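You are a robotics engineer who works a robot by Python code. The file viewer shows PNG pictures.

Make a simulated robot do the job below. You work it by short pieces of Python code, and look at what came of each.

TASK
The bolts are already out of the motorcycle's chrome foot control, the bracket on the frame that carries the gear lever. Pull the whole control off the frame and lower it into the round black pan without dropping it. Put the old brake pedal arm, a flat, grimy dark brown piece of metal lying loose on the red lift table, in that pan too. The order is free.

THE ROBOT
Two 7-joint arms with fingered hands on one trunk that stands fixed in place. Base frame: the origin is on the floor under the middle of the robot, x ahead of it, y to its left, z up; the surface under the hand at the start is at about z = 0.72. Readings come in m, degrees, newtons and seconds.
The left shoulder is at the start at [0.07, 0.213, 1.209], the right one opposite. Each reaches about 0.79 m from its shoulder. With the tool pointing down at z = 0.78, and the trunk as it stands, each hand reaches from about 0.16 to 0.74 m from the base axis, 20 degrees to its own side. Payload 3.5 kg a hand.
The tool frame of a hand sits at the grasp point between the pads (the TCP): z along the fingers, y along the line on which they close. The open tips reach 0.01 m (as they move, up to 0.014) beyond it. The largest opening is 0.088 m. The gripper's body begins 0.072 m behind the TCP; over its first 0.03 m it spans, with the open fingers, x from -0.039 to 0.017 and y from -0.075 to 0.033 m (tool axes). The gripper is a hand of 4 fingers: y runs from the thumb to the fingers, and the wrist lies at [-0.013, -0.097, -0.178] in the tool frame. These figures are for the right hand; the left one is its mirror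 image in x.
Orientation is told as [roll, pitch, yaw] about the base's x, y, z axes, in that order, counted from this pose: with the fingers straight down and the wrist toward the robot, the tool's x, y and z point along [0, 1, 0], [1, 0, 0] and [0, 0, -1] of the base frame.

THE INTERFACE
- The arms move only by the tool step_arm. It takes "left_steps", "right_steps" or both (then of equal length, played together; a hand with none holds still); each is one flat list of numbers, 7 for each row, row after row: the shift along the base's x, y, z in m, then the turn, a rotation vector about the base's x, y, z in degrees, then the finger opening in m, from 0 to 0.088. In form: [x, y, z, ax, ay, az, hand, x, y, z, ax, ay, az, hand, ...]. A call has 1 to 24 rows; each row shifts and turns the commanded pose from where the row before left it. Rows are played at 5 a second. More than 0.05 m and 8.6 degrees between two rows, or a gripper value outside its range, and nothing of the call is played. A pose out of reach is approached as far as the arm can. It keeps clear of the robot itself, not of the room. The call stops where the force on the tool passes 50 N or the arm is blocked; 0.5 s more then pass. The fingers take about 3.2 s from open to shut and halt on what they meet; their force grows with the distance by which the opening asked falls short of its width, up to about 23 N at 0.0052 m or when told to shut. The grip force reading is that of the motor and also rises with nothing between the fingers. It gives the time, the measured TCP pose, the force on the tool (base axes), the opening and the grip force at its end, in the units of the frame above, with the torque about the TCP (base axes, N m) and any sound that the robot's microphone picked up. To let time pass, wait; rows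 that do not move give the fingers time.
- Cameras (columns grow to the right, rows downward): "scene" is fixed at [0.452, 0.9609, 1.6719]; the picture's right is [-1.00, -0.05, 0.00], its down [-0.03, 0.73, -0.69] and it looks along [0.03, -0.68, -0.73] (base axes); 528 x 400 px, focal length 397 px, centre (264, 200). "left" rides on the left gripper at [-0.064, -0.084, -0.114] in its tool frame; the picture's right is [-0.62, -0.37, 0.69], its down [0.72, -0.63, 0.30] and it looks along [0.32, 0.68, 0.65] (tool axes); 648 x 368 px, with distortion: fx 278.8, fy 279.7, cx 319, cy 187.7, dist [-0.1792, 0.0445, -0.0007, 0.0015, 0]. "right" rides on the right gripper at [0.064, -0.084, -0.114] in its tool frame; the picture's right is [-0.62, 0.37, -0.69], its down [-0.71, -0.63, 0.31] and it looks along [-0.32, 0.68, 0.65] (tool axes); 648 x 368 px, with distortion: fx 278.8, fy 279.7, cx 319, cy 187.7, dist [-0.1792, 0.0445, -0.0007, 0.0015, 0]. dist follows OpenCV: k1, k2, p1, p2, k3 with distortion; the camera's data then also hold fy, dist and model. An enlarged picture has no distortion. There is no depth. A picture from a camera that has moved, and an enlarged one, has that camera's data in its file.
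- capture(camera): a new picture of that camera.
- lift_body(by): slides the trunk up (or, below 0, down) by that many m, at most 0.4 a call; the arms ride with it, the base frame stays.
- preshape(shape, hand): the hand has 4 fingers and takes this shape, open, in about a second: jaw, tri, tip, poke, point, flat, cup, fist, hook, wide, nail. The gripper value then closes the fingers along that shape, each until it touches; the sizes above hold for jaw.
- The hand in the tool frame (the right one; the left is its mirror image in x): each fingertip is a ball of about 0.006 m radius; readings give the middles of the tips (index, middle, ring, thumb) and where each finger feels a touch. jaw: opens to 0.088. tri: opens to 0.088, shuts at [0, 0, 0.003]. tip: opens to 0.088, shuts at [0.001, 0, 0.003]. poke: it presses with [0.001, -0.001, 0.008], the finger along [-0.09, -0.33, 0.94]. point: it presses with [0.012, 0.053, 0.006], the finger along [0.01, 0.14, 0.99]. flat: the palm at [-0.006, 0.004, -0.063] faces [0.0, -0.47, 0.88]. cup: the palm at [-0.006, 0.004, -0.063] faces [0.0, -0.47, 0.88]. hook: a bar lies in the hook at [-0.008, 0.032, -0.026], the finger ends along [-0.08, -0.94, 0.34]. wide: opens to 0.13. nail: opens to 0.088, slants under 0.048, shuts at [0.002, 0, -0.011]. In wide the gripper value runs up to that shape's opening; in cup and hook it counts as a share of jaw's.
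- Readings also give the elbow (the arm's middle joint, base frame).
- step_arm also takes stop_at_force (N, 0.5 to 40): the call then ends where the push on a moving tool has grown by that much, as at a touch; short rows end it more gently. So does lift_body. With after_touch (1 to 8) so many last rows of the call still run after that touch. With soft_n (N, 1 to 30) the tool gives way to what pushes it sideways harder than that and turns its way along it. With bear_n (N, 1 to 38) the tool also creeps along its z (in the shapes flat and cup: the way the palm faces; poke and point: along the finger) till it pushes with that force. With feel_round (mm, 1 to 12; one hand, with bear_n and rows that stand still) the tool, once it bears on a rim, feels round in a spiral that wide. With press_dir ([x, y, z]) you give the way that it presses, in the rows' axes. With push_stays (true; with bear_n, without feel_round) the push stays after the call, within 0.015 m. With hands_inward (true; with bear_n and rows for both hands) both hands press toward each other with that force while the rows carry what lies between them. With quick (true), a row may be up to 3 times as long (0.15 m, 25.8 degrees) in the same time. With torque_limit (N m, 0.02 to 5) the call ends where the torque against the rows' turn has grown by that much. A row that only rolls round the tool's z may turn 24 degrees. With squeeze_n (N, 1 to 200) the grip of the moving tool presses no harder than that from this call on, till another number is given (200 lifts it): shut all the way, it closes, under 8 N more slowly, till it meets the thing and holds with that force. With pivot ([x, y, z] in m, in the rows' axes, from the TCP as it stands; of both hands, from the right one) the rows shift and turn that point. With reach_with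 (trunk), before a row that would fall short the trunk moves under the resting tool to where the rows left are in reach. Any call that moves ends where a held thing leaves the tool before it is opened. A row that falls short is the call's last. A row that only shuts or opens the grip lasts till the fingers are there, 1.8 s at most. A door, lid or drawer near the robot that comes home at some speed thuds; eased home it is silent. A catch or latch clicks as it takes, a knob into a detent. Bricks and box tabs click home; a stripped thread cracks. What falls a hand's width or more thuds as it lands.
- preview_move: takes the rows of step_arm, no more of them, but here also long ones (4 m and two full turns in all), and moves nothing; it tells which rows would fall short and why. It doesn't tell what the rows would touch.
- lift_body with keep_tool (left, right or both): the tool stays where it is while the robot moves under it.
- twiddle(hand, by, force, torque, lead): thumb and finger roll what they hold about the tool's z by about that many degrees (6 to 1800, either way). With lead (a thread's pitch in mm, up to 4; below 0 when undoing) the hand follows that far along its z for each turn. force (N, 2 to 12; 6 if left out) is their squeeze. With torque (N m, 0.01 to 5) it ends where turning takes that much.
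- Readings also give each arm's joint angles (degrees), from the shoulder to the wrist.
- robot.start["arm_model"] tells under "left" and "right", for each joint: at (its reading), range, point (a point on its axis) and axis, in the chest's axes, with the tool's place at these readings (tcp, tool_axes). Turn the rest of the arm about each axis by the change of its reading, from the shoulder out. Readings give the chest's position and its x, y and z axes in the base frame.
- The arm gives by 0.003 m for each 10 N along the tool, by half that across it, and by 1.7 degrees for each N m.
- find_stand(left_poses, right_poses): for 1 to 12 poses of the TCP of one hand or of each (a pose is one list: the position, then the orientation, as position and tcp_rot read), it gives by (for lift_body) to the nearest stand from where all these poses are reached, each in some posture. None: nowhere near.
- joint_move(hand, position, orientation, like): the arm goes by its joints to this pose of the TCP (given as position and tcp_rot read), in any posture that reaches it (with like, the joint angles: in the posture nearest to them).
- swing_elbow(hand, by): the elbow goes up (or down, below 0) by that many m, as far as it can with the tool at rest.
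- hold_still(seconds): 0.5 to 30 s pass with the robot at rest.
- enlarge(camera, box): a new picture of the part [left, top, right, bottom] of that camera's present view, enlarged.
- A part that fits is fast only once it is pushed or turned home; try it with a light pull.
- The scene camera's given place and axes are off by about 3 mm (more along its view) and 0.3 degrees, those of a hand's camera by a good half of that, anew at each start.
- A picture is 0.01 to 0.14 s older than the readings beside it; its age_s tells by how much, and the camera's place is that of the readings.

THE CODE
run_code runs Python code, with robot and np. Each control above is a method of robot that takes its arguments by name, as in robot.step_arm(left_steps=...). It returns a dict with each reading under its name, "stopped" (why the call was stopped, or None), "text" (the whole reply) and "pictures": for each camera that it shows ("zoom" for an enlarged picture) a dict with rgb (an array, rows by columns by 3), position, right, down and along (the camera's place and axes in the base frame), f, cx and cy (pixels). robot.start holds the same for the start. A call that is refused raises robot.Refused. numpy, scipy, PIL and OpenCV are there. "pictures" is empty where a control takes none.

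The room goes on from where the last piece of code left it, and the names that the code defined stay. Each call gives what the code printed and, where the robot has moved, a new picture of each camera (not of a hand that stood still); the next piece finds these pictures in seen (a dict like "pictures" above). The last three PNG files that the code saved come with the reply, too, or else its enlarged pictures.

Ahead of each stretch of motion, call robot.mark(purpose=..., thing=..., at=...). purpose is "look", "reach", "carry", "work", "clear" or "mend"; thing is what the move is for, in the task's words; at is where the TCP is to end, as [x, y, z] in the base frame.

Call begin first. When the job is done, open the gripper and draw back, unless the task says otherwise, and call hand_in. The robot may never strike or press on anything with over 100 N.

Request:
begin()

```text
The code runs in /workdir/runs/start0.
time_s: 0.0
left_position: [0.3985, 0.3972, 1.2288]
left_tcp_rot: [-0.1, 0.0, -0.1]
left_contact_force: [-0.8, -0.3, -0.7]
left_wrist_torque: [-0.01, -0.02, 0.0]
left_width: 0.0878
left_grasp_force: 0.1
left_shape: jaw
left_fingertips: [[-0.0049, 0.049, 0.003], [0.0092, 0.0501, 0.0036], [0.0224, 0.0502, -0.0007], [0.0001, -0.0502, 0.0016]]
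left_joint angles: [159.7, -10.1, -72.4, 112.2, -67.0, -25.4, -12.4]
left_elbow: [0.1834, 0.1863, 1.4833]
right_position: [0.5594, 0.0578, 1.2358]
right_tcp_rot: [-0.1, 0.1, 0.0]
right_contact_force: [-0.1, 0.3, -0.4]
right_wrist_torque: [0.0, 0.02, 0.01]
right_width: 0.0874
right_grasp_force: 0.1
right_shape: jaw
right_fingertips: [[0.0043, 0.0488, 0.0022], [-0.0089, 0.0507, 0.0029], [-0.0227, 0.0504, 0.0002], [0.0005, -0.0494, 0.0008]]
right_joint angles: [145.2, -13.9, 51.3, 62.3, 57.7, -34.8, -9.7]
right_elbow: [0.2434, -0.1214, 1.4293]
trunk travel left (down, up): [-0.772, 0.068]
chest position: [0.0023, 0.0021, 1.2079]
chest axes: [[1.0, -0.0002, -0.0027], [0.0002, 1.0, -0.0013], [0.0027, 0.0013, 1.0]]
at 0 s; pictures: scene, right, left
```

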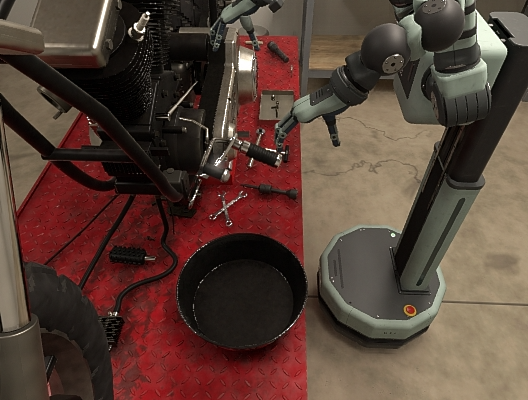

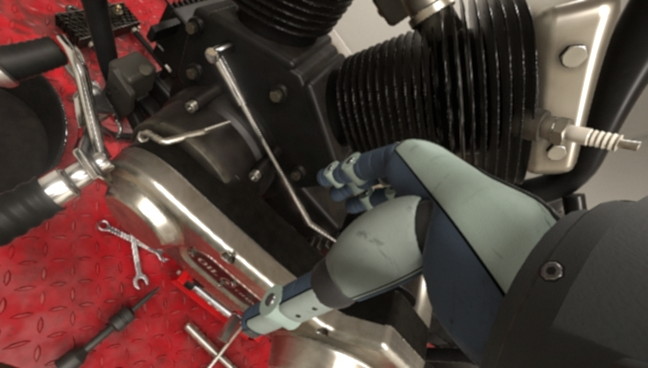

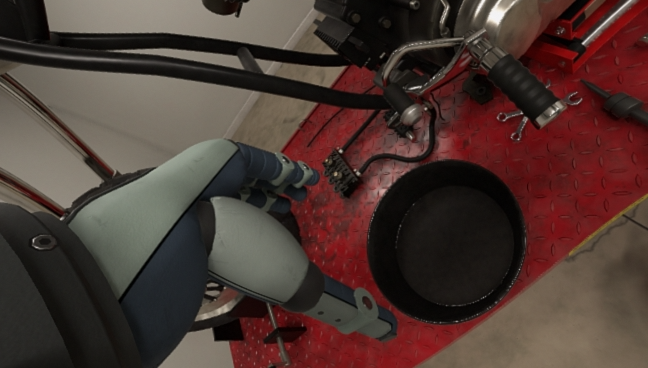

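```python
print(robot.start.keys())
for k,v in robot.start['pictures'].items():
    print(k,{a:b for a,b in v.items() if a!='rgb'})
print(robot.start['arm_model'])
z1=robot.enlarge(camera='scene',box=[170,110,310,230])
z2=robot.enlarge(camera='scene',box=[80,180,240,360])
z3=robot.enlarge(camera='left',box=[360,0,600,160])
print(z1['text'])
```

```text
dict_keys(['stopped', 'text', 'time_s', 'left_position', 'left_tcp_rot', 'left_contact_force', 'left_wrist_torque', 'left_width', 'left_grasp_force', 'left_shape', 'left_fingertips', 'left_joint angles', 'left_elbow', 'right_position', 'right_tcp_rot', 'right_contact_force', 'right_wrist_torque', 'right_width', 'right_grasp_force', 'right_shape', 'right_fingertips', 'right_joint angles', 'right_elbow', 'trunk travel left (down, up)', 'chest position', 'chest axes', 'pictures', 'arm_model'])
scene {'position': array([0.452 , 0.9609, 1.6719]), 'right': array([-0.9989, -0.0467,  0.    ]), 'down': array([-0.0341,  0.7277, -0.6851]), 'along': array([ 0.032 , -0.6843, -0.7285]), 'f': 397.4, 'cx': 264.0, 'cy': 200.0, 'age_s': 0.085}
right {'position': array([0.4753, 0.1219, 1.3505]), 'right': array([ 0.3693, -0.619 ,  0.6932]), 'down': array([-0.6306, -0.7148, -0.3024]), 'along': array([ 0.6826, -0.3254, -0.6543]), 'f': 278.8, 'cx': 319.0, 'cy': 187.7, 'fy': 279.7, 'dist': array([-0.1792,  0.0445, -0.0007,  0.0015,  0.    ]), 'model': 'radial', 'age_s': 0.048}
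left {'position': array([0.3145, 0.3324, 1.3425]), 'right': array([-0.3691, -0.6193, -0.693 ]), 'down': array([-0.6291,  0.7154, -0.3042]), 'along': array([ 0.6842,  0.3237, -0.6536]), 'f': 278.8, 'cx': 319.0, 'cy': 187.7, 'fy': 279.7, 'dist': array([-0.1792,  0.0445, -0.0007,  0.0015,  0.    ]), 'model': 'radial', 'age_s': 0.03}
{'left': {'at': [159.71, -10.08, -72.39, 112.25, -66.96, -25.39, -12.38], 'range': [[-66.0, 170.0], [-23.0, 147.0], [-147.0, 147.0], [2.0, 144.0], [-84.0, 84.0], [-115.0, 115.0], [-172.0, 172.0]], 'point': [[0.0668, 0.1438, 0.0005], [0.0668, 0.2113, 0.0006], [0.0968, 0.1957, 0.0824], [0.1767, 0.1864, 0.2749], [0.2311, 0.3992, 0.2337], [0.2948, 0.4059, 0.2], [0.328, 0.406, 0.1562]], 'axis': [[0.0, -1.0, -0.0013], [-0.9389, -0.0005, 0.3443], [-0.339, 0.1762, -0.9241], [-0.8766, 0.2974, 0.3783], [0.4431, 0.1922, 0.8757], [0.1704, -0.977, 0.1282], [-0.6052, -0.0011, 0.7961]], 'slides': [False, False, False, False, False, False, False], 'tcp': [0.3924, 0.3936, 0.0226], 'tool_axes': [[0.0004, 1.0, 0.0016], [1.0, -0.0004, 0.0042], [0.0042, 0.0016, -1.0]]}, 'right': {'at': [145.17, -13.95, 51.27, 62.29, 57.74, -34.77, -9.7], 'range': [[-66.0, 170.0], [-23.0, 147.0], [-147.0, 147.0], [2.0, 144.0], [-84.0, 84.0], [-115.0, 115.0], [-172.0, 172.0]], 'point': [[0.0668, -0.147, 0.0001], [0.0668, -0.2145, 0.0001], [0.1157, -0.1932, 0.0707], [0.2415, -0.1218, 0.2209], [0.387, 0.0476, 0.2305], [0.4553, 0.0407, 0.2078], [0.4886, 0.0408, 0.164]], 'axis': [[0.0, -1.0, -0.0013], [0.8224, 0.0008, -0.569], [0.5522, 0.24, 0.7984], [-0.7273, 0.6068, 0.3206], [-0.2994, 0.1399, -0.9438], [-0.134, -0.9856, -0.1036], [0.6053, 0.0014, -0.796]], 'slides': [False, False, False, False, False, False, False], 'tcp': [0.553, 0.0536, 0.0304], 'tool_axes': [[-0.0001, 1.0, 0.0016], [1.0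, 0.0001, 0.0043], [0.0043, 0.0016, -1.0]]}}
3.33 times; it has an f, cx and cy of its own
at 0 s; pictures: 002_zoom.png, 003_zoom.png, 004_zoom.png
```

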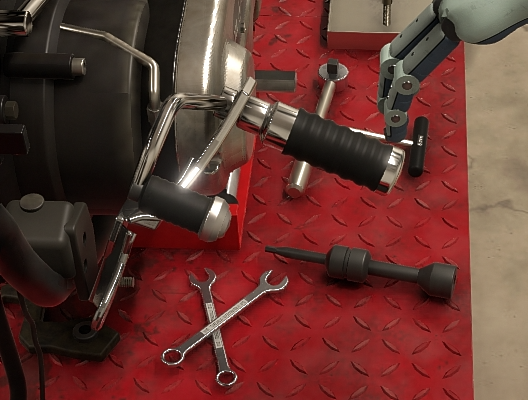

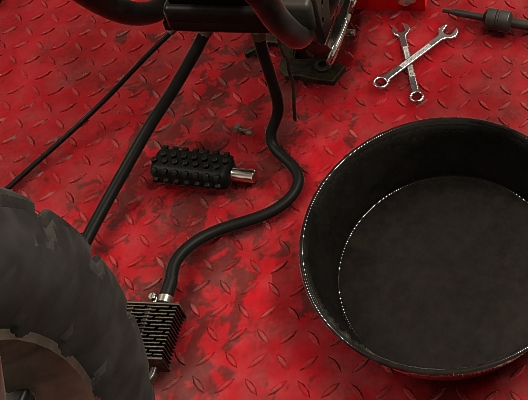

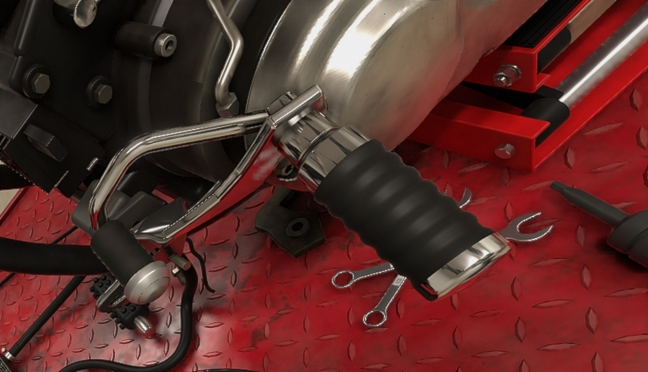

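```python
z4=robot.enlarge(camera='scene',box=[150,165,230,225])
z5=robot.enlarge(camera='left',box=[440,55,530,125])
z6=robot.enlarge(camera='right',box=[0,0,220,250])
```

```text
at 0 s; pictures: 005_zoom.png, 006_zoom.png, 007_zoom.png
```

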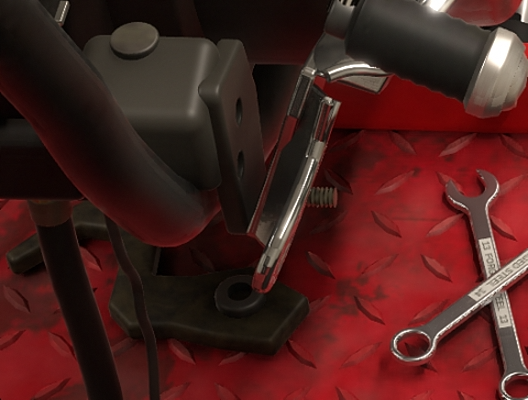

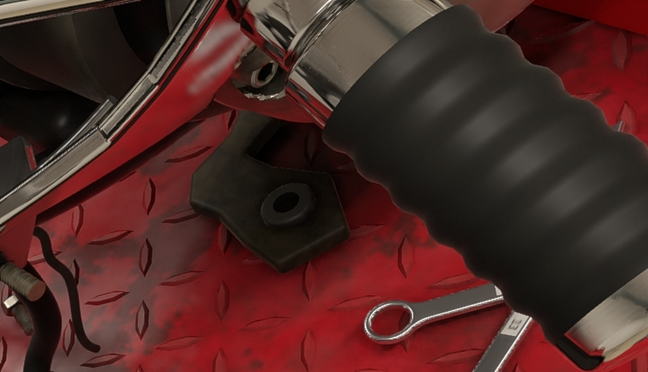

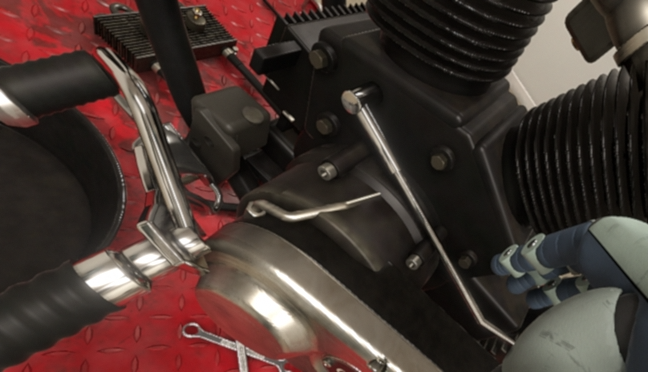

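```python
import cv2
from PIL import Image
def ray(p,u,v):
    if 'dist' in p and p.get('dist') is not None and np.any(p['dist']):
        K=np.array([[p['f'],0,p['cx']],[0,p.get('fy',p['f']),p['cy']],[0,0,1]])
        x,y=cv2.undistortPointsIter(np.array([[[u,v]]],float),K,np.array(p['dist']),None,None,(3,100,1e-9))[0,0]
    else:
        x=(u-p['cx'])/p['f']; y=(v-p['cy'])/p.get('fy',p['f'])
    d=np.array(p['along'])+x*np.array(p['right'])+y*np.array(p['down'])
    return np.array(p['position'],float),d/np.linalg.norm(d)
def proj(p,X):
    X=np.atleast_2d(X)-p['position']
    c=np.stack([X@p['right'],X@p['down'],X@p['along']],1)
    K=np.array([[p['f'],0,p['cx']],[0,p.get('fy',p['f']),p['cy']],[0,0,1]])
    d=np.array(p['dist']) if 'dist' in p and p['dist'] is not None else np.zeros(5)
    return cv2.projectPoints(c,np.zeros(3),np.zeros(3),K,d)[0][:,0]
def tri(*obs):
    A=np.zeros((3,3));b=np.zeros(3);R=[]
    for p,u,v in obs:
        o,d=ray(p,u,v);M=np.eye(3)-np.outer(d,d);A+=M;b+=M@o;R.append((o,M))
    X=np.linalg.solve(A,b)
    return X.round(4),[round(float(np.linalg.norm(M@(X-o))),4) for o,M in R]
def onz(p,u,v,z):
    o,d=ray(p,u,v);return (o+d*(z-o[2])/d[2]).round(4)
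Z=lambda r:r['pictures']['zoom']
Z1,Z2,Z3,Z4,Z5,Z6=map(Z,(z1,z2,z3,z4,z5,z6))
print({a:b for a,b in Z3.items() if a!='rgb'})
print('wrench ring1',tri((Z4,413,346),(Z5,389,322)))
print('pedal hole',tri((Z4,240,291),(Z5,286,202)))
print('stud end',tri((Z4,336,197),(Z5,35,290)))
print('peg end',tri((Z1,396,170),(Z3,470,268)))
print('shift peg end',tri((Z1,222,221),(Z3,148,285)))
z7=robot.enlarge(camera='scene',box=[215,125,295,185]);Z7=Z(z7)
z8=robot.enlarge(camera='left',box=[380,60,470,140]);Z8=Z(z8)
z9=robot.enlarge(camera='left',box=[440,10,580,135]);Z9=Z(z9)
```

```text
{'position': array([0.3145, 0.3324, 1.3425]), 'right': array([-0.3691, -0.6193, -0.693 ]), 'down': array([-0.6291,  0.7154, -0.3042]), 'along': array([ 0.6842,  0.3237, -0.6536]), 'f': 522.6, 'cx': -32.8, 'cy': 424.0, 'age_s': 0.03}
wrench ring1 (array([0.6543, 0.1495, 0.7244]), [0.0031, 0.0031])
pedal hole (array([0.7414, 0.1235, 0.7314]), [0.0038, 0.0038])
stud end (array([0.6477, 0.2626, 0.9443]), [0.003, 0.003])
peg end (array([0.4502, 0.2042, 1.0136]), [0.0027, 0.0027])
shift peg end (array([0.5682, 0.3055, 1.0528]), [0.0037, 0.0037])
at 0 s; pictures: 008_zoom.png, 009_zoom.png, 010_zoom.png
```

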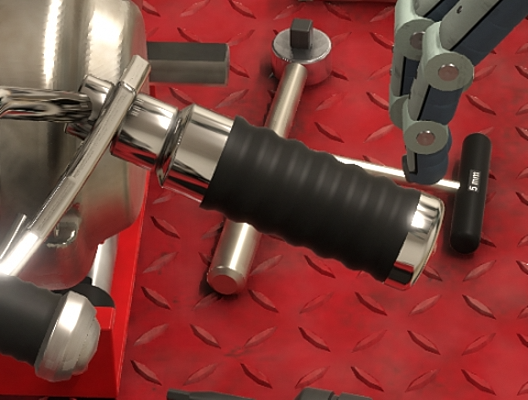

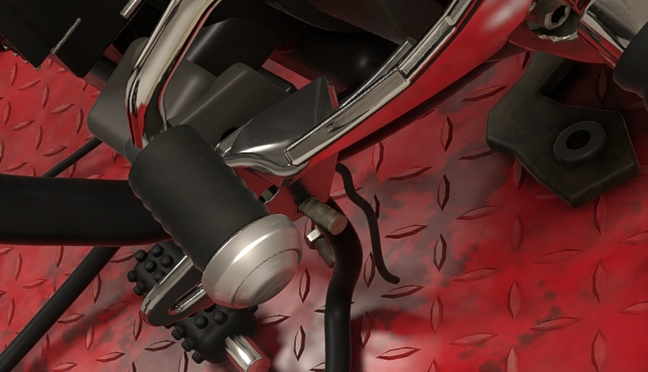

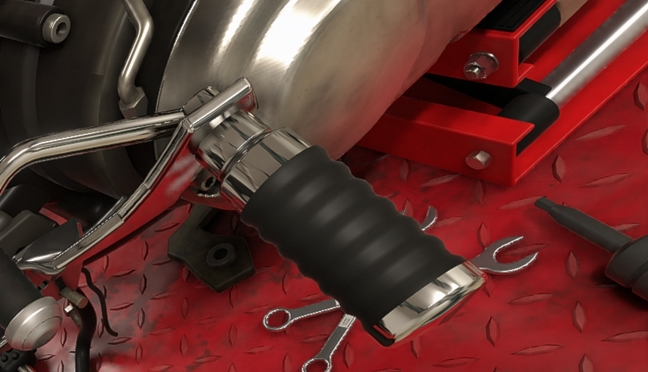

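```python
S0=robot.start['pictures']['scene'];L0=robot.start['pictures']['left'];R0=robot.start['pictures']['right']
print('rubber in',tri((Z7,220,162),(Z9,278,181)),tri((Z7,220,162),(Z9,278,181),(Z6,95,283)))
print('rubber out',tri((Z7,405,237),(Z9,421,296)))
print('cap',tri((Z7,428,243),(Z9,437,308)))
print('top of pivot plate',tri((Z7,143,60),(Z9,246,82)))
print('shift peg in',tri((Z1,146,194),(Z8,166,150)))
print('shift peg cap',tri((Z7,68,335),(Z8,250,262)))
print('plate low tip',tri((Z4,262,288),(Z8,150,318)))
print('stud base',tri((Z4,310,197),(Z8,305,205)))
print('stud end',tri((Z4,337,197),(Z8,339,224)))
print('plate top corner',tri((Z4,312,70),(Z8,222,153)))
print('frame plate top', tri((Z4,228,43),(Z8,240,66)))
# pan
for nm,p,pts in [('S',S0,[(177,290),(242,234),(307,290),(242,349)]),('L',L0,[(368,245),(447,160),(527,235),(450,324)])]:
    for z in (0.78,0.80,0.82,0.84):
        print(nm,z,[onz(p,u,v,z)[:2] for u,v in pts])
z10=robot.enlarge(camera='scene',box=[160,220,330,365]);Z10=Z(z10)
z11=robot.enlarge(camera='left',box=[340,145,560,340]);Z11=Z(z11)
z12=robot.enlarge(camera='right',box=[50,30,160,160]);Z12=Z(z12)
```

```text
rubber in (array([0.5289, 0.1931, 1.041 ]), [0.0036, 0.0036]) (array([0.5264, 0.1986, 1.0466]), [0.0038, 0.0051, 0.0021])
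rubber out (array([0.4579, 0.2022, 1.0125]), [0.0022, 0.0022])
cap (array([0.4495, 0.2041, 1.0119]), [0.0027, 0.0027])
top of pivot plate (array([0.5576, 0.1734, 1.072 ]), [0.0028, 0.0028])
shift peg in (array([0.6204, 0.2942, 1.0656]), [0.0038, 0.0038])
shift peg cap (array([0.5723, 0.3045, 1.0528]), [0.0023, 0.0023])
plate low tip (array([0.6596, 0.3383, 0.9762]), [0.0041, 0.0041])
stud base (array([0.6582, 0.2662, 0.951 ]), [0.0061, 0.0061])
stud end (array([0.6475, 0.2621, 0.9437]), [0.003, 0.003])
plate top corner (array([0.644 , 0.2774, 1.0247]), [0.0021, 0.0021])
frame plate top (array([0.6833, 0.246 , 1.0089]), [0.0035, 0.0035])
S 0.78 [array([0.6972, 0.4469]), array([0.5476, 0.259 ]), array([0.3674, 0.4315]), array([0.5194, 0.5908])]
S 0.8 [array([0.6917, 0.4584]), array([0.5455, 0.2747]), array([0.3693, 0.4433]), array([0.5179, 0.5991])]
S 0.82 [array([0.6862, 0.4699]), array([0.5433, 0.2905]), array([0.3712, 0.4552]), array([0.5164, 0.6074])]
S 0.84 [array([0.6807, 0.4815]), array([0.5412, 0.3062]), array([0.3731, 0.4671]), array([0.5149, 0.6157])]
L 0.78 [array([0.6412, 0.5748]), array([0.6526, 0.3056]), array([0.4271, 0.3079]), array([0.3916, 0.5186])]
L 0.8 [array([0.6296, 0.5662]), array([0.6406, 0.3066]), array([0.4231, 0.3088]), array([0.3889, 0.512 ])]
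L 0.82 [array([0.618 , 0.5576]), array([0.6285, 0.3075]), array([0.4191, 0.3097]), array([0.3861, 0.5054])]
L 0.84 [array([0.6064, 0.5489]), array([0.6165, 0.3085]), array([0.4151, 0.3105]), array([0.3834, 0.4988])]
at 0 s; pictures: 011_zoom.png, 012_zoom.png, 013_zoom.png
```

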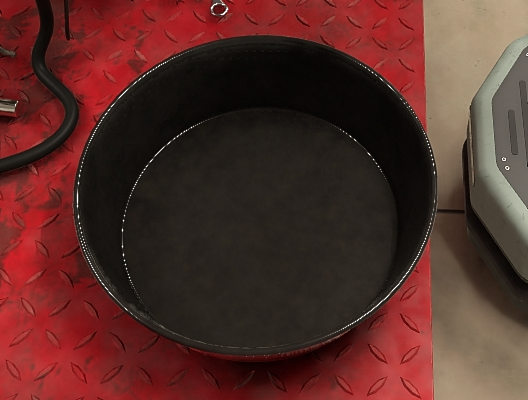

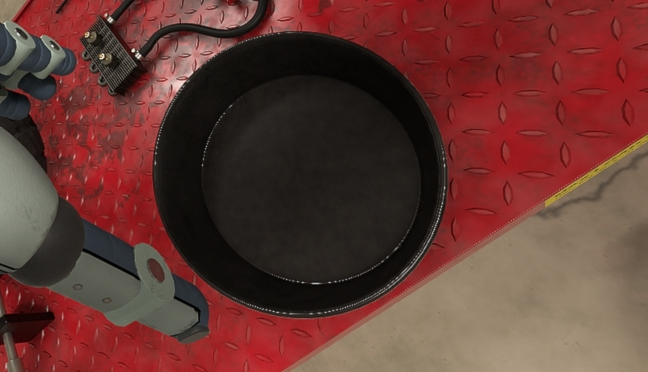

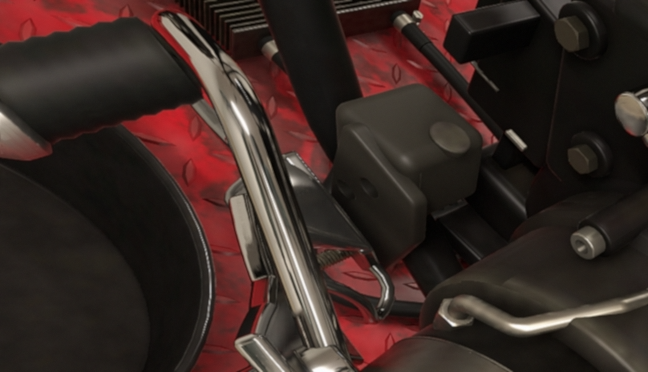

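```python
from scipy.optimize import least_squares
def fitcirc(obs,x0,fixz=None):
    def res(x):
        z=x[2] if fixz is None else fixz
        return [np.linalg.norm(ray(p,u,v)[0][:2]+ray(p,u,v)[1][:2]*(z-ray(p,u,v)[0][2])/ray(p,u,v)[1][2]-x[:2])-x[3] for p,u,v in obs]
    r=least_squares(res,x0);return r.x.round(4),np.abs(r.fun).max()
rim=[(Z10,u,v) for u,v in [(75,205),(103,117),(165,61),(255,36),(350,58),(415,120),(437,190),(410,272),(350,328),(260,355),(165,335),(100,280)]]+[(Z11,u,v) for u,v in [(153,165),(178,92),(230,48),(300,31),(380,58),(430,115),(447,180),(420,256),(370,300),(300,318),(230,298),(175,243)]]
print(fitcirc(rim,[.52,.45,.82,.15]))
fl=[(Z10,u,v) for u,v in [(122,240),(140,177),(190,128),(260,107),(340,130),(385,180),(398,235),(140,303)]]+[(Z11,u,v) for u,v in [(202,170),(222,113),(310,74),(395,112),(421,180),(385,258),(315,283),(240,257)]]
print(fitcirc(fl,[.52,.45,.73,.13]))
za=robot.enlarge(camera='right',box=[85,100,145,150]);Za=Z(za)
zb=robot.enlarge(camera='left',box=[405,80,455,120]);Zb=Z(zb)
zc=robot.enlarge(camera='scene',box=[178,160,222,212]);Zc=Z(zc)
```

```text
(array([0.5331, 0.4342, 0.8003, 0.1641]), np.float64(0.004283576873074374))
(array([0.5333, 0.4338, 0.7185, 0.1333]), np.float64(0.00465969491644716))
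at 0 s; pictures: 014_zoom.png, 015_zoom.png, 016_zoom.png
```

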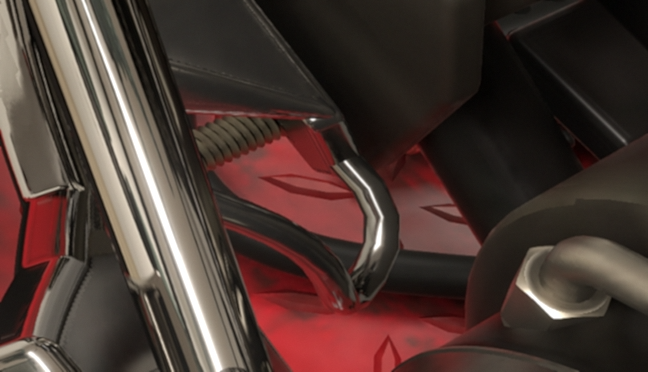

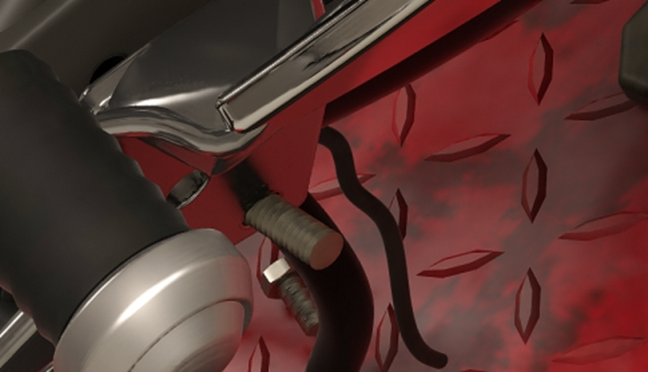

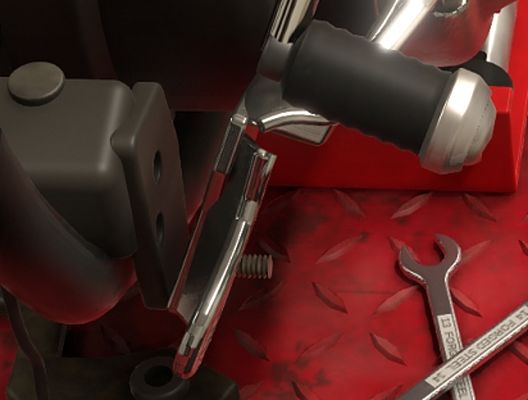

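```python
def mosaic(cam,box,scale,tile=None):
    base=robot.capture(camera=cam)['pictures'][cam]
    H,W=base['rgb'].shape[:2]
    tw,th=W/scale,H/scale
    l,t,r,b=box
    cs=[ray(base,u,v)[1] for u in (l,(l+r)/2,r) for v in (t,(t+b)/2,b)]
    xy=np.array([[d@base['right']/(d@base['along']),d@base['down']/(d@base['along'])] for d in cs])
    nx=int(np.ceil((r-l)/(tw*0.75)));ny=int(np.ceil((b-t)/(th*0.75)))
    zs=[]
    for i in range(nx):
        for j in range(ny):
            cu=l+(i+.5)*(r-l)/nx;cv_=t+(j+.5)*(b-t)/ny
            u0=min(max(cu-tw/2,0),W-tw);v0=min(max(cv_-th/2,0),H-th)
            zs.append(Z(robot.enlarge(camera=cam,box=[int(u0),int(v0),int(u0+tw),int(v0+th)])))
    f=min(base['f']*scale,1300/np.ptp(xy[:,0]),1000/np.ptp(xy[:,1]))
    cx=-xy[:,0].min()*f;cy=-xy[:,1].min()*f
    w=int(np.ptp(xy[:,0])*f);h=int(np.ptp(xy[:,1])*f)
    acc=np.zeros((h,w,3));ws=np.zeros((h,w))
    for z in zs:
        s=f/z['f'];M=np.array([[s,0,cx-s*z['cx']],[0,s,cy-s*z['cy']]])
        hh,ww=z['rgb'].shape[:2]
        wt=np.outer(np.hanning(hh)+1e-3,np.hanning(ww)+1e-3)
        acc+=cv2.warpAffine(z['rgb'].astype(float)*wt[...,None],M,(w,h));ws+=cv2.warpAffine(wt,M,(w,h))
    out={k:zs[0][k] for k in ('position','right','down','along')}
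    out.update(f=f,cx=cx,cy=cy,rgb=(acc/np.maximum(ws,1e-9)[...,None]).clip(0,255).astype(np.uint8))
    return out
def save(p,name,gamma=0.7,pts=None,lines=None,grid=False):
    im=(255*(p['rgb']/255.)**gamma).astype(np.uint8).copy()
    if grid:
        for u in range(0,im.shape[1],100):
            for v in range(0,im.shape[0],100):
                cv2.drawMarker(im,(u,v),(0,255,255),cv2.MARKER_CROSS,7,1)
            cv2.putText(im,str(u),(u+2,12),0,0.4,(0,255,255),1)
        for v in range(100,im.shape[0],100): cv2.putText(im,str(v),(2,v-3),0,0.4,(0,255,255),1)
    if lines is not None:
        for L in lines:
            cv2.polylines(im,[proj(p,np.array(L)).round().astype(np.int32)],False,(0,255,0),1,cv2.LINE_AA)
    if pts is not None:
        for i,q in enumerate(proj(p,np.array(pts))):
            q=tuple(int(round(a)) for a in q);cv2.circle(im,q,3,(255,255,0),-1);cv2.putText(im,str(i),(q[0]+4,q[1]-4),0,0.45,(255,255,0),1)
    Image.fromarray(im).save(name)
MS=mosaic('scene',[140,115,295,230],7)
ML=mosaic('left',[365,15,575,150],5)
MR=mosaic('right',[0,25,170,255],4)
save(MS,'ms.png',grid=True);save(ML,'ml.png',grid=True);save(MR,'mr.png',grid=True)
```

```text
at 0 s; pictures: ms.png, ml.png, mr.png
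```

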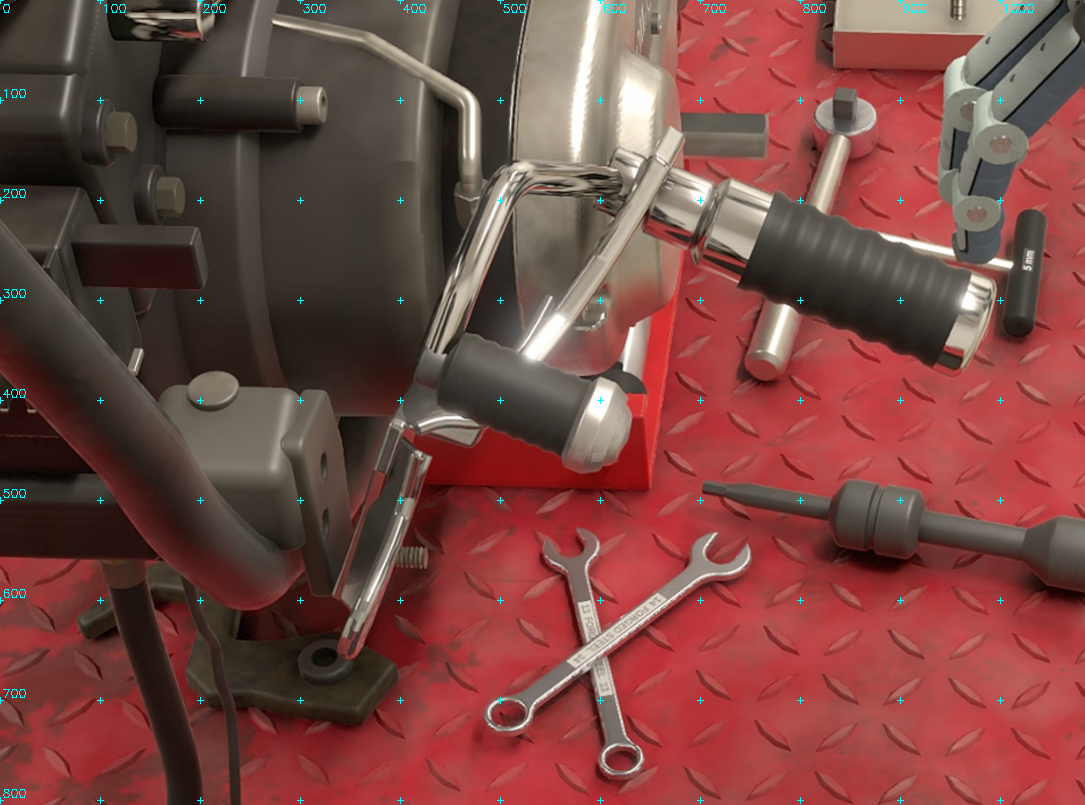

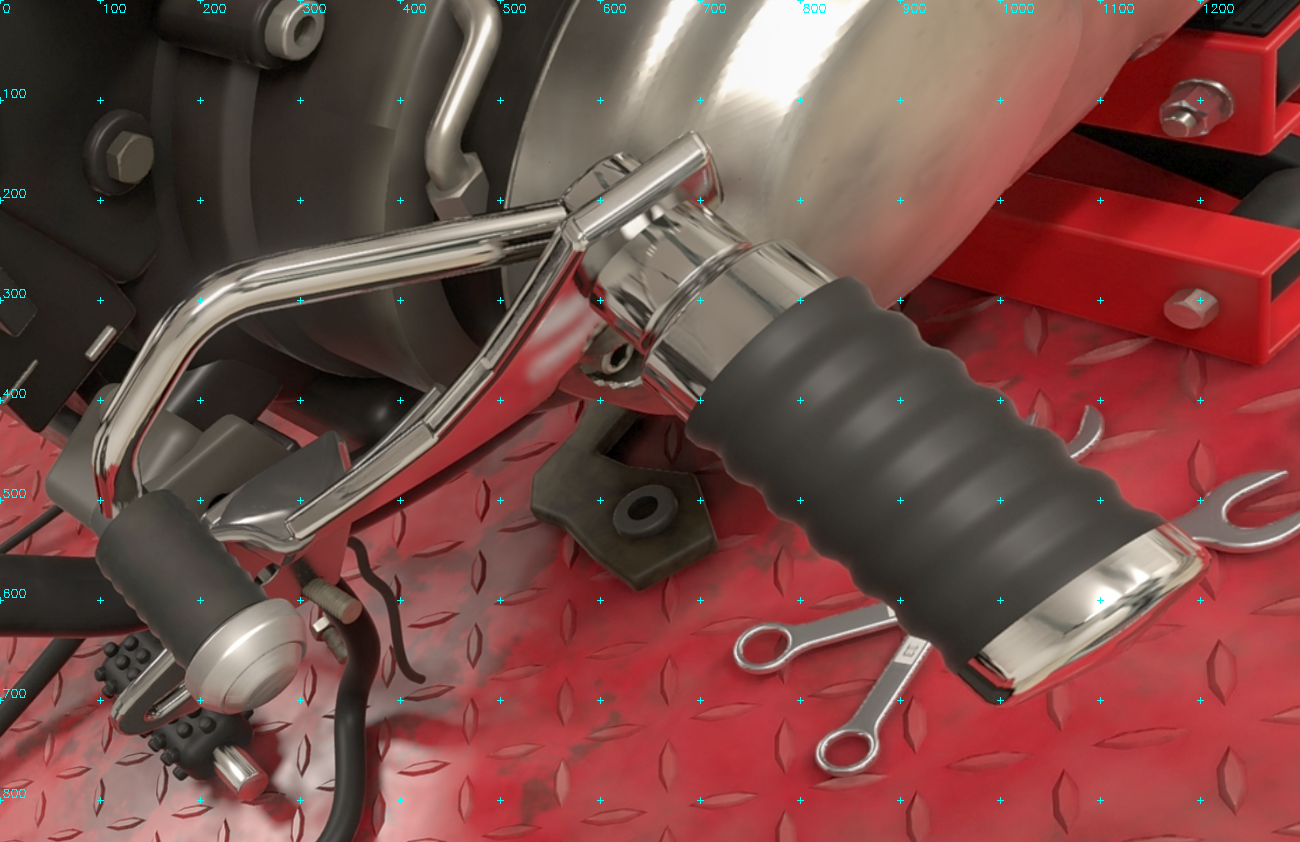

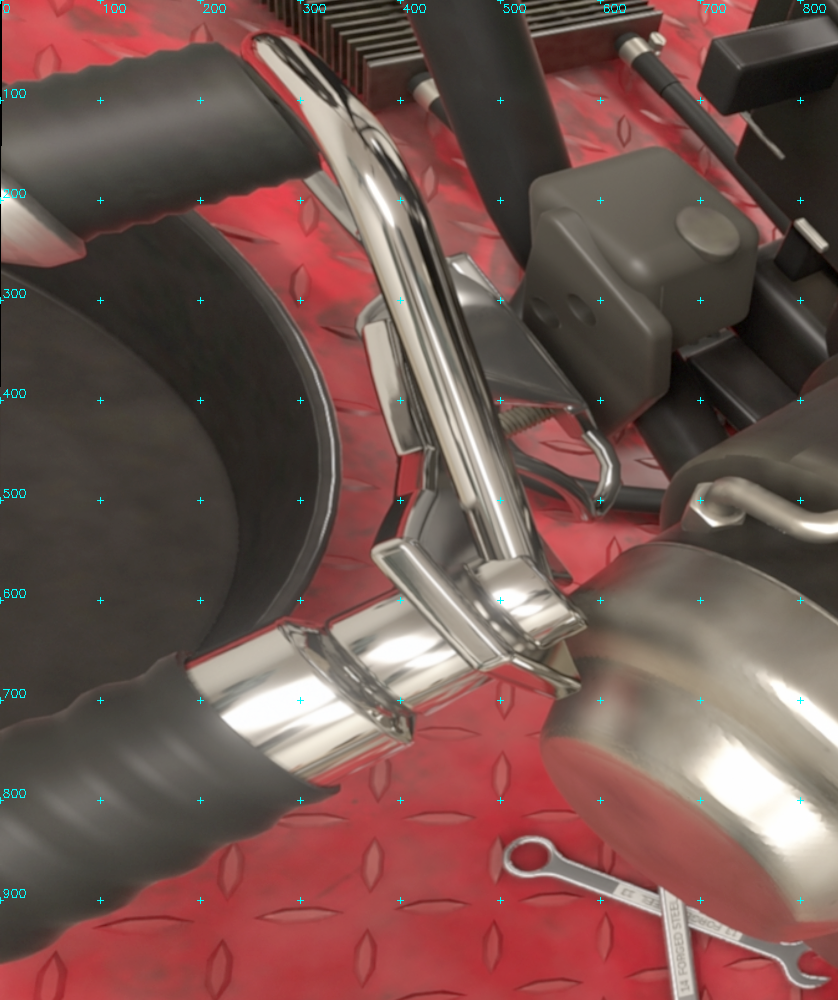

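```python
from scipy.spatial.transform import Rotation as Rot
print(tri((MS,621,759),(ML,848,752),(MR,529,856)))
ties=[{'S':(509,714),'L':(763,647),'z':0.723},{'S':(621,759),'L':(848,752),'R':(529,856),'z':0.723},
{'S':(213,387),'R':(707,229)},{'S':(320,105),'L':(301,28)},{'S':(676,131),'L':(697,137),'R':(487,665)},
{'S':(324,465),'R':(581,309)},{'S':(326,522),'R':(545,312)},{'S':(324,657),'L':(643,508)},{'S':(468,197),'L':(457,180),'R':(718,503)},
{'S':(426,557),'L':(351,609)},{'S':(137,362),'L':(100,343),'R':(811,235)}]
M={'S':MS,'L':ML,'R':MR}
def adj(p,x):
    q=dict(p);B=np.stack([p['right'],p['down'],p['along']],1)
    B2=B@Rot.from_rotvec(x[3:]).as_matrix()
    q['position']=p['position']+B@x[:3];q['right'],q['down'],q['along']=B2.T
    return q
X0=np.array([tri(*[(M[k],*t[k]) for k in 'SLR' if k in t])[0] for t in ties])
def res(x):
    r=[];C={k:adj(M[k],x[6*i:6*i+6]) for i,k in enumerate('SLR')}
    for t,X in zip(ties,x[18:].reshape(-1,3)):
        for k in 'SLR':
            if k in t: r+=list((proj(C[k],X)[0]-t[k])/2.0)
        if 'z' in t: r.append((X[2]-t['z'])/0.004)
    sg=np.r_[[.003,.003,.004],[np.radians(.25)]*3,[.0018]*3,[np.radians(.17)]*3,[.0018]*3,[np.radians(.17)]*3]
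    return np.r_[r,x[:18]/sg]
r=least_squares(res,np.r_[np.zeros(18),X0.ravel()],loss='soft_l1',x_scale=0.003)
CAL={k:r.x[6*i:6*i+6] for i,k in enumerate('SLR')}
print({k:(v[:3].round(4),np.degrees(v[3:]).round(2)) for k,v in CAL.items()});print(r.fun.round(1));print(r.x[18:].reshape(-1,3).round(4))
s,l,rr=[adj(M[k],CAL[k]) for k in 'SLR']
P={}
P['rub_in']=tri((s,760,242),(l,768,350),(rr,258,722))
P['rub_out']=tri((s,952,320),(l,1065,595))
P['cap']=tri((s,975,326),(l,1105,630))
P['piv_back']=tri((s,676,131),(l,697,137),(rr,487,665))
P['piv_front']=tri((l,573,238),(rr,388,545))
P['lever_root']=tri((s,615,180),(l,565,225),(rr,510,560))
P['lever_bend']=tri((s,515,182),(l,215,297),(rr,395,190))
P['lever_end']=tri((s,432,368),(l,118,505),(rr,275,65))
P['shift_in']=tri((s,452,375),(l,140,525),(rr,272,110))
P['shift_cap']=tri((s,620,430),(l,258,672))
P['arm_j1']=tri((l,484,366),(rr,418,490))
P['arm_j2']=tri((l,430,432),(rr,408,452))
P['arm_end']=tri((l,290,530),(rr,375,323))
P['blk_top']=tri((s,398,422),(l,212,520),(rr,460,257))
P['blk_back']=tri((l,337,433),(rr,575,408))
P['tip']=tri((s,346,655),(l,120,728))
P['stud_end']=tri((s,426,557),(l,351,609))
P['stud_pl']=tri((s,400,557),(l,312,588))
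for k,v in P.items():print(k,v)
```

```text
(array([0.5997, 0.1713, 0.723 ]), [0.0026, 0.0047, 0.0029])
{'S': (array([ 0.0016, -0.0015, -0.0028]), array([ 0.06, -0.04,  0.34])), 'L': (array([0.0003, 0.0031, 0.0026]), array([-0.05, -0.03,  0.03])), 'R': (array([0.0015, 0.0006, 0.0008]), array([-0.17, -0.06, -0.12]))}
[-0.5  0.1  0.4  0.2  2.6 -0.   0.4 -0.4 -0.7 -0.3  0.8  0.1  0.3  0.2
  0.3 -0.2  0.1  0.2 -0.1 -0.1  0.3 -0.1  0.6  0.2  0.2 -0.9 -0.1 -0.1
 -0.1  0.1 -0.3 -0.1 -0.2  0.2 -0.1 -0.1  0.   0.1  0.8 -1.  -2.1  0.8
  0.4  1.5 -0.1 -0.1  0.   0.1 -0.4  0.3  0.5 -0.6 -0.5 -0.3  0.5 -0.5
 -0.7  0.3 -0.1  1.4  0.1  1.7  1.4 -0.3 -0.2  0.2  0.8  0.3  0.5 -1.
 -0.3 -0.7]
[[0.6504 0.1546 0.7334]
 [0.5987 0.1708 0.7234]
 [0.7085 0.2638 1.0286]
 [0.6787 0.1776 1.0843]
 [0.5538 0.1779 1.0771]
 [0.6741 0.2684 0.9973]
 [0.6743 0.2789 0.9795]
 [0.7373 0.1284 0.7389]
 [0.6282 0.1866 1.0533]
 [0.6445 0.265  0.9486]
 [0.7383 0.2514 1.0279]]
rub_in (array([0.5257, 0.1976, 1.0456]), [0.0019, 0.0013, 0.0009])
rub_out (array([0.4559, 0.2081, 1.0194]), [0.0004, 0.0004])
cap (array([0.4471, 0.21  , 1.0179]), [0.0003, 0.0003])
piv_back (array([0.5539, 0.1778, 1.077 ]), [0.0002, 0.0003, 0.0004])
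piv_front (array([0.5579, 0.2052, 1.0813]), [0.0006, 0.0006])
lever_root (array([0.5749, 0.1957, 1.0683]), [0.0007, 0.0008, 0.0011])
lever_bend (array([0.5993, 0.2532, 1.1124]), [0.0017, 0.0015, 0.0017])
lever_end (array([0.6215, 0.3003, 1.0758]), [0.0019, 0.003, 0.0021])
shift_in (array([0.6168, 0.2978, 1.0691]), [0.0007, 0.0006, 0.0004])
shift_cap (array([0.5619, 0.3081, 1.0559]), [0.0004, 0.0004])
arm_j1 (array([0.5806, 0.2224, 1.0506]), [0.0007, 0.0007])
arm_j2 (array([0.5911, 0.2359, 1.0371]), [0.0003, 0.0003])
arm_end (array([0.6144, 0.2704, 1.0271]), [0.0001, 0.0001])
blk_top (array([0.6425, 0.2785, 1.0275]), [0.0007, 0.0013, 0.0009])
blk_back (array([0.6414, 0.2384, 1.0116]), [0.0, 0.0])
tip (array([0.6567, 0.3412, 0.98  ]), [0.0007, 0.0007])
stud_end (array([0.6445, 0.265 , 0.9486]), [0.0001, 0.0001])
stud_pl (array([0.6543, 0.2689, 0.9555]), [0.0029, 0.0029])
at 0 s; pictures: none, as the robot has not moved
```

```python
se=np.array([0.6445,0.265,0.9486])
stud=[se,se+[0.04,0,0]]
lev=[P['lever_root'][0],P['lever_bend'][0],P['lever_end'][0]]
print('rod end',tri((s,207,17),(adj(R0,CAL['R']),212,53)))
print('eye',tri((s,592,314),(l,612,360)))
print('plate low', tri((rr,597,513),(l,343,572)), tri((rr,590,432),(s,333,597)))
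pedL=[onz(l,u,v,0.733) for u,v in [(583,410),(560,450),(533,478),(533,500),(565,516),(637,578),(716,535),(697,473),(625,462),(603,448),(625,410)]]
pedS=[onz(s,u,v,0.733) for u,v in [(188,672),(236,692),(275,690),(361,711),(396,668),(340,632),(238,640),(238,605),(185,595),(150,590),(150,565),(100,628),(80,615)]]
print(np.array(pedL));print(np.array(pedS))
for p,n in ((s,'ms.png'),(l,'ml.png'),(rr,'mr.png')):
    save(p,n,lines=[stud,lev,pedL],pts=[v[0] for v in P.values()])
```

```text
rod end (array([0.7051, 0.201 , 1.138 ]), [0.0011, 0.0011])
eye (array([0.5882, 0.1923, 1.0051]), [0.0011, 0.0011])
plate low (array([0.6719, 0.2444, 0.919 ]), [0.012, 0.012]) (array([0.6831, 0.2605, 0.9207]), [0.0004, 0.0004])
[[0.8053 0.099  0.733 ]
 [0.7989 0.1187 0.733 ]
 [0.7991 0.1346 0.733 ]
 [0.7899 0.1431 0.733 ]
 [0.7698 0.1432 0.733 ]
 [0.7177 0.1528 0.733 ]
 [0.7049 0.1239 0.733 ]
 [0.7342 0.1046 0.733 ]
 [0.7665 0.1121 0.733 ]
 [0.7812 0.1105 0.733 ]
 [0.7872 0.0922 0.733 ]]
[[0.7992 0.1348 0.733 ]
 [0.775  0.146  0.733 ]
 [0.7576 0.1441 0.733 ]
 [0.7166 0.155  0.733 ]
 [0.7051 0.1287 0.733 ]
 [0.7344 0.1076 0.733 ]
 [0.7804 0.1144 0.733 ]
 [0.7847 0.0925 0.733 ]
 [0.8107 0.0872 0.733 ]
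 [0.8277 0.0846 0.733 ]
 [0.8313 0.0685 0.733 ]
 [0.8455 0.1094 0.733 ]
 [0.8567 0.1017 0.733 ]]
at 0 s; pictures: ms.png, ml.png, mr.png
```

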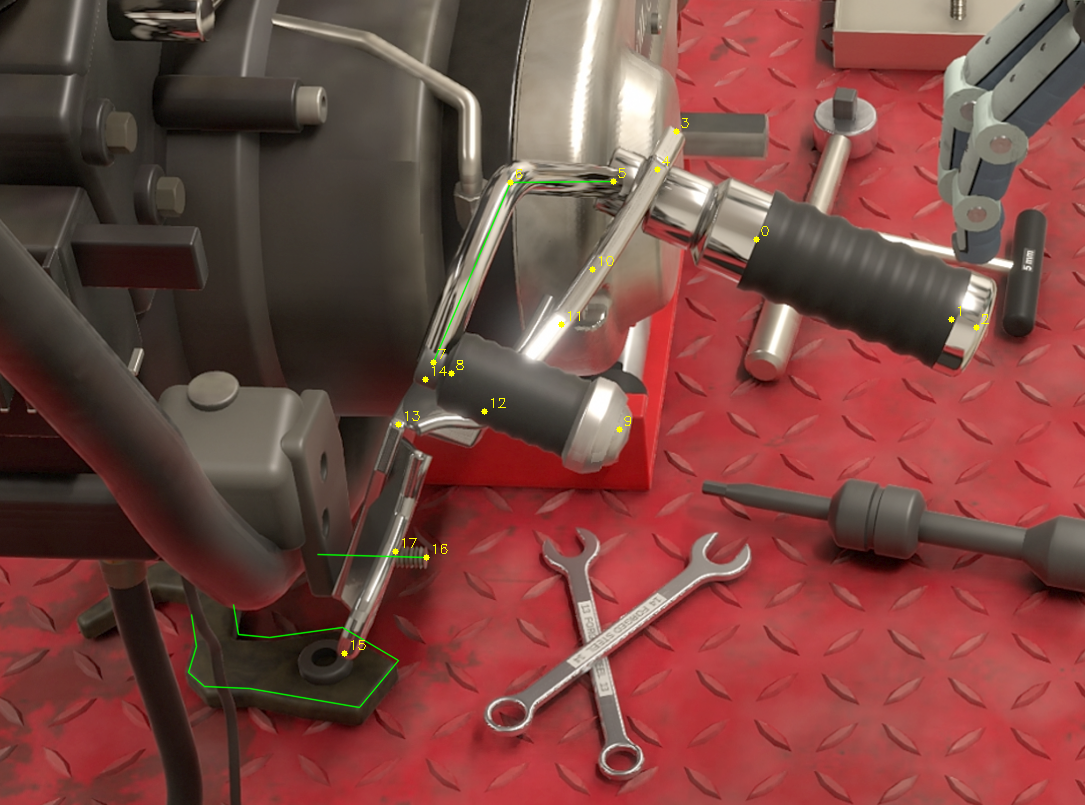

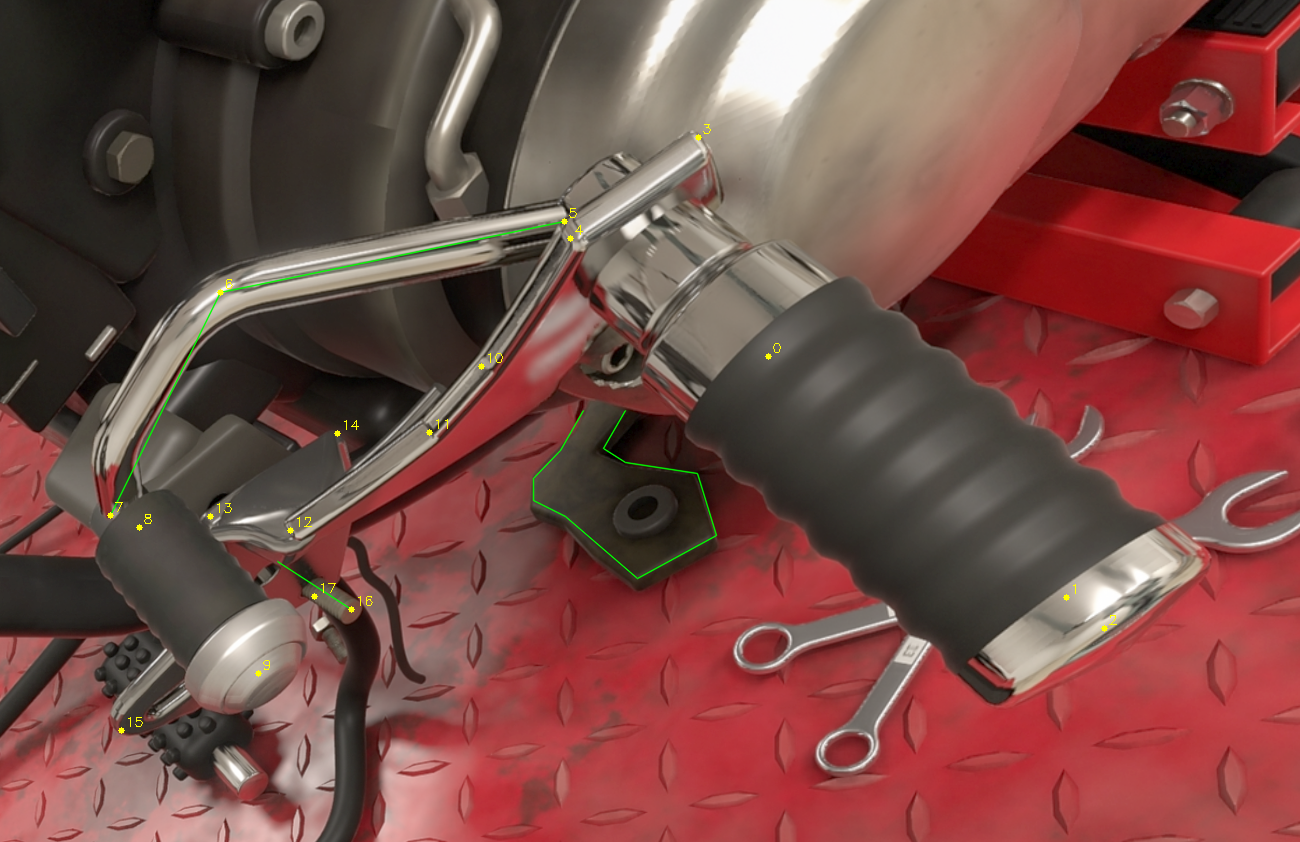

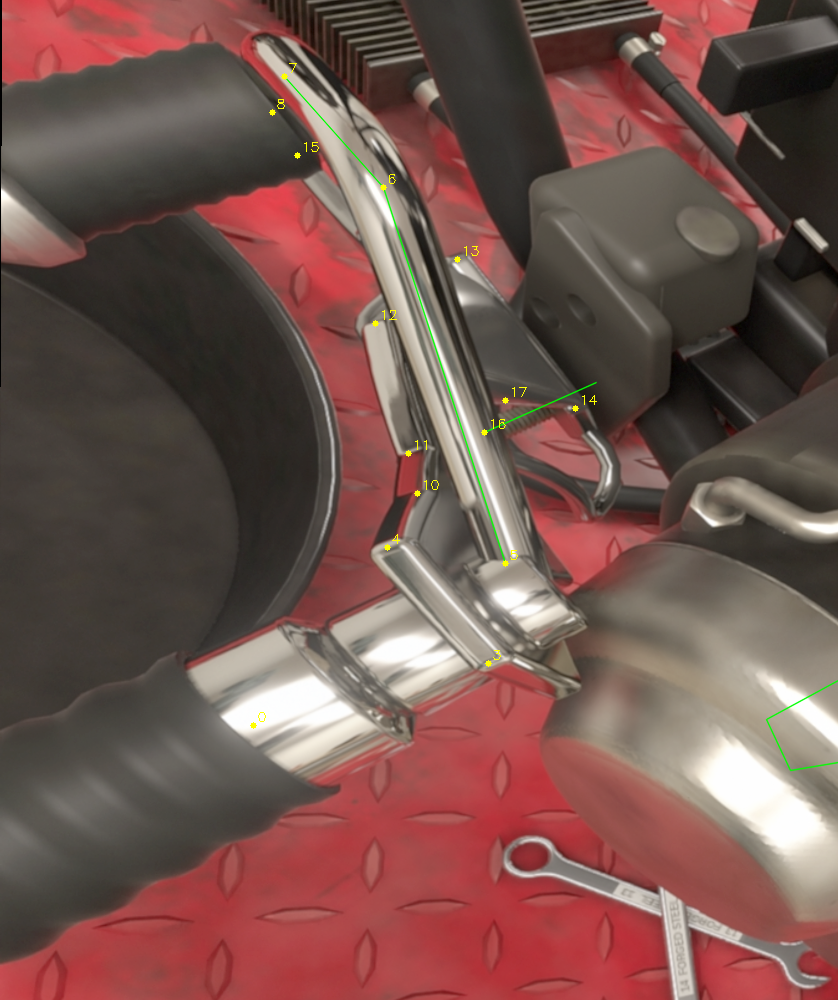

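```python
B0=np.array([[0,1,0],[1,0,0],[0,0,-1.]]).T
def R_of(rpy): return Rot.from_euler('xyz',rpy,degrees=True).as_matrix()@B0
def rpy_of(R): return Rot.from_matrix(R@B0.T).as_euler('xyz',degrees=True)
def unit(v): v=np.array(v,float);return v/np.linalg.norm(v)
st=robot.start
def pose(h='left',r=None):
    r=r or st;return np.array(r[h+'_position']),R_of(r[h+'_tcp_rot'])
def rows_from(poses,widths,p0,R0_):
    out=[]
    for (p,R),w in zip(poses,widths):
        out+=list(p-p0)+list(np.degrees(Rot.from_matrix(R@R0_.T).as_rotvec()))+[w];p0,R0_=p,R
    return [float(a) for a in out]
def slerp(Ra,Rb,t): return Rot.from_rotvec(Rot.from_matrix(Rb@Ra.T).as_rotvec()*t).as_matrix()@Ra
def bez(cp,t):
    cp=[np.array(c,float) for c in cp]
    while len(cp)>1: cp=[a+(b-a)*t for a,b in zip(cp,cp[1:])]
    return cp[0]
def ease(n): t=np.arange(1,n+1)/n; return 0.35*t+0.65*(3*t*t-2*t**3)
def curve(cp,Ra,Rb,n): return [(bez(cp,t),slerp(Ra,Rb,t)) for t in ease(n)]
def show(r,h='left'):
    print('stopped',r['stopped'],'t',r['time_s'])
    for k in r:
        if k.startswith(h) or 'sound' in k or 'chest position' in k: print(k,r[k])
AM=robot.start['arm_model']
def fk(q,h='left',chest=None):
    m=AM[h];R=np.eye(3);t=np.zeros(3);pts=[]
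    for i in range(7):
        p=np.array(m['point'][i]);pts.append(R@p+t)
        Ri=Rot.from_rotvec(unit(m['axis'][i])*np.radians(q[i]-m['at'][i])).as_matrix()
        t=R@(p-Ri@p)+t;R=R@Ri
    c=np.array(st['chest position']) if chest is None else np.array(chest);A=np.array(st['chest axes']).T
    return c+A@(R@np.array(m['tcp'])+t),A@R@np.array(m['tool_axes']).T,np.array([c+A@p for p in pts])
print(fk(st['left_joint angles']))
for e in (2,10,20,30):
    pp=fk([90,0,0,e,0,0,0])[2];print(e,np.linalg.norm(pp[5]-pp[1]))
root=P['lever_root'][0];bend=P['lever_bend'][0];bdir=unit(bend-root)
Gbar=root+0.037*bdir
yt=unit([bdir[1],-bdir[0],0]);hz=unit([bdir[0],bdir[1],0]);tl=np.radians(27)
xt=hz*np.cos(tl)+np.array([0,0,1])*np.sin(tl);zt=np.cross(xt,yt)
Rg=np.stack([xt,yt,zt],1);Gp=Gbar+0.007*zt
print(Gbar,Gp,rpy_of(Rg),'wrist',Gp+Rg@[0.013,-0.097,-0.178])
pl,Rl=pose('left');pr,Rr=pose('right')
pre=Gp-0.05*zt
n=12
Lrows=rows_from(curve([pl,pre+[-0.05,0.03,0.07],pre],Rl,Rg,n),np.linspace(0.088,0.044,n),pl,Rl)
Rpark=np.array([0.42,-0.20,1.236])
Rrows=rows_from(curve([pr,pr+[-0.1,-0.08,0],Rpark],Rr,Rr,n),[0.088]*n,pr,Rr)
print(robot.preview_move(left_steps=Lrows,right_steps=Rrows)['text'])
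a_ax=unit([0.93,-0.17,0.33])
def onplane(p,u,v,P0,nn):
    o,d=ray(p,u,v);return (o+d*((P0-o)@nn)/(d@nn)).round(4)
for uv in [(600,440),(612,475),(597,513),(560,480),(520,460)]: print(onplane(rr,*uv,P['tip'][0],a_ax))
save(mosaic('scene',[190,0,340,130],5),'a.png')
```

```text
(array([0.39496071, 0.39561671, 1.2291711 ]), array([[ 0.00180745,  1.00000969,  0.00158143],
       [ 0.99999973, -0.00179931,  0.00131821],
       [ 0.00131992,  0.00157943, -1.00001247]]), array([[0.06913011, 0.14588729, 1.2080327 ],
       [0.06914388, 0.21338742, 1.20804495],
       [0.099374  , 0.19785734, 1.28977388],
       [0.17981993, 0.18872041, 1.48205514],
       [0.23421817, 0.40148787, 1.44068282],
       [0.29784299, 0.40810237, 1.40682364],
       [0.3309283 , 0.40814376, 1.36293655]]))
2 0.5900253638540081
10 0.5919032094010662
20 0.5901956103800172
30 0.5839962894886951
[0.58670719 0.22352432 1.08964004] [0.58794859 0.22644976 1.083403  ] [ 27.           0.         -22.99383455] wrist [0.47161317 0.20061416 1.24790404]
every row is in reach
left fingertips at the last pose, as now bent (base frame): [[0.622, 0.182, 1.124], [0.628, 0.193, 1.129], [0.632, 0.203, 1.138], [0.532, 0.224, 1.127]]
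right fingertips at the last pose, as now bent (base frame): [[0.468, -0.197, 1.234], [0.469, -0.211, 1.233], [0.469, -0.225, 1.236], [0.369, -0.202, 1.235]]
[0.5373 0.1606 1.2234]
[0.5467 0.164  1.1987]
[0.6156 0.2068 1.0266]
[0.6585 0.2485 0.9273]
[ 1.0936  0.6041 -0.1158]
at 0 s; pictures: scene, a.png
```

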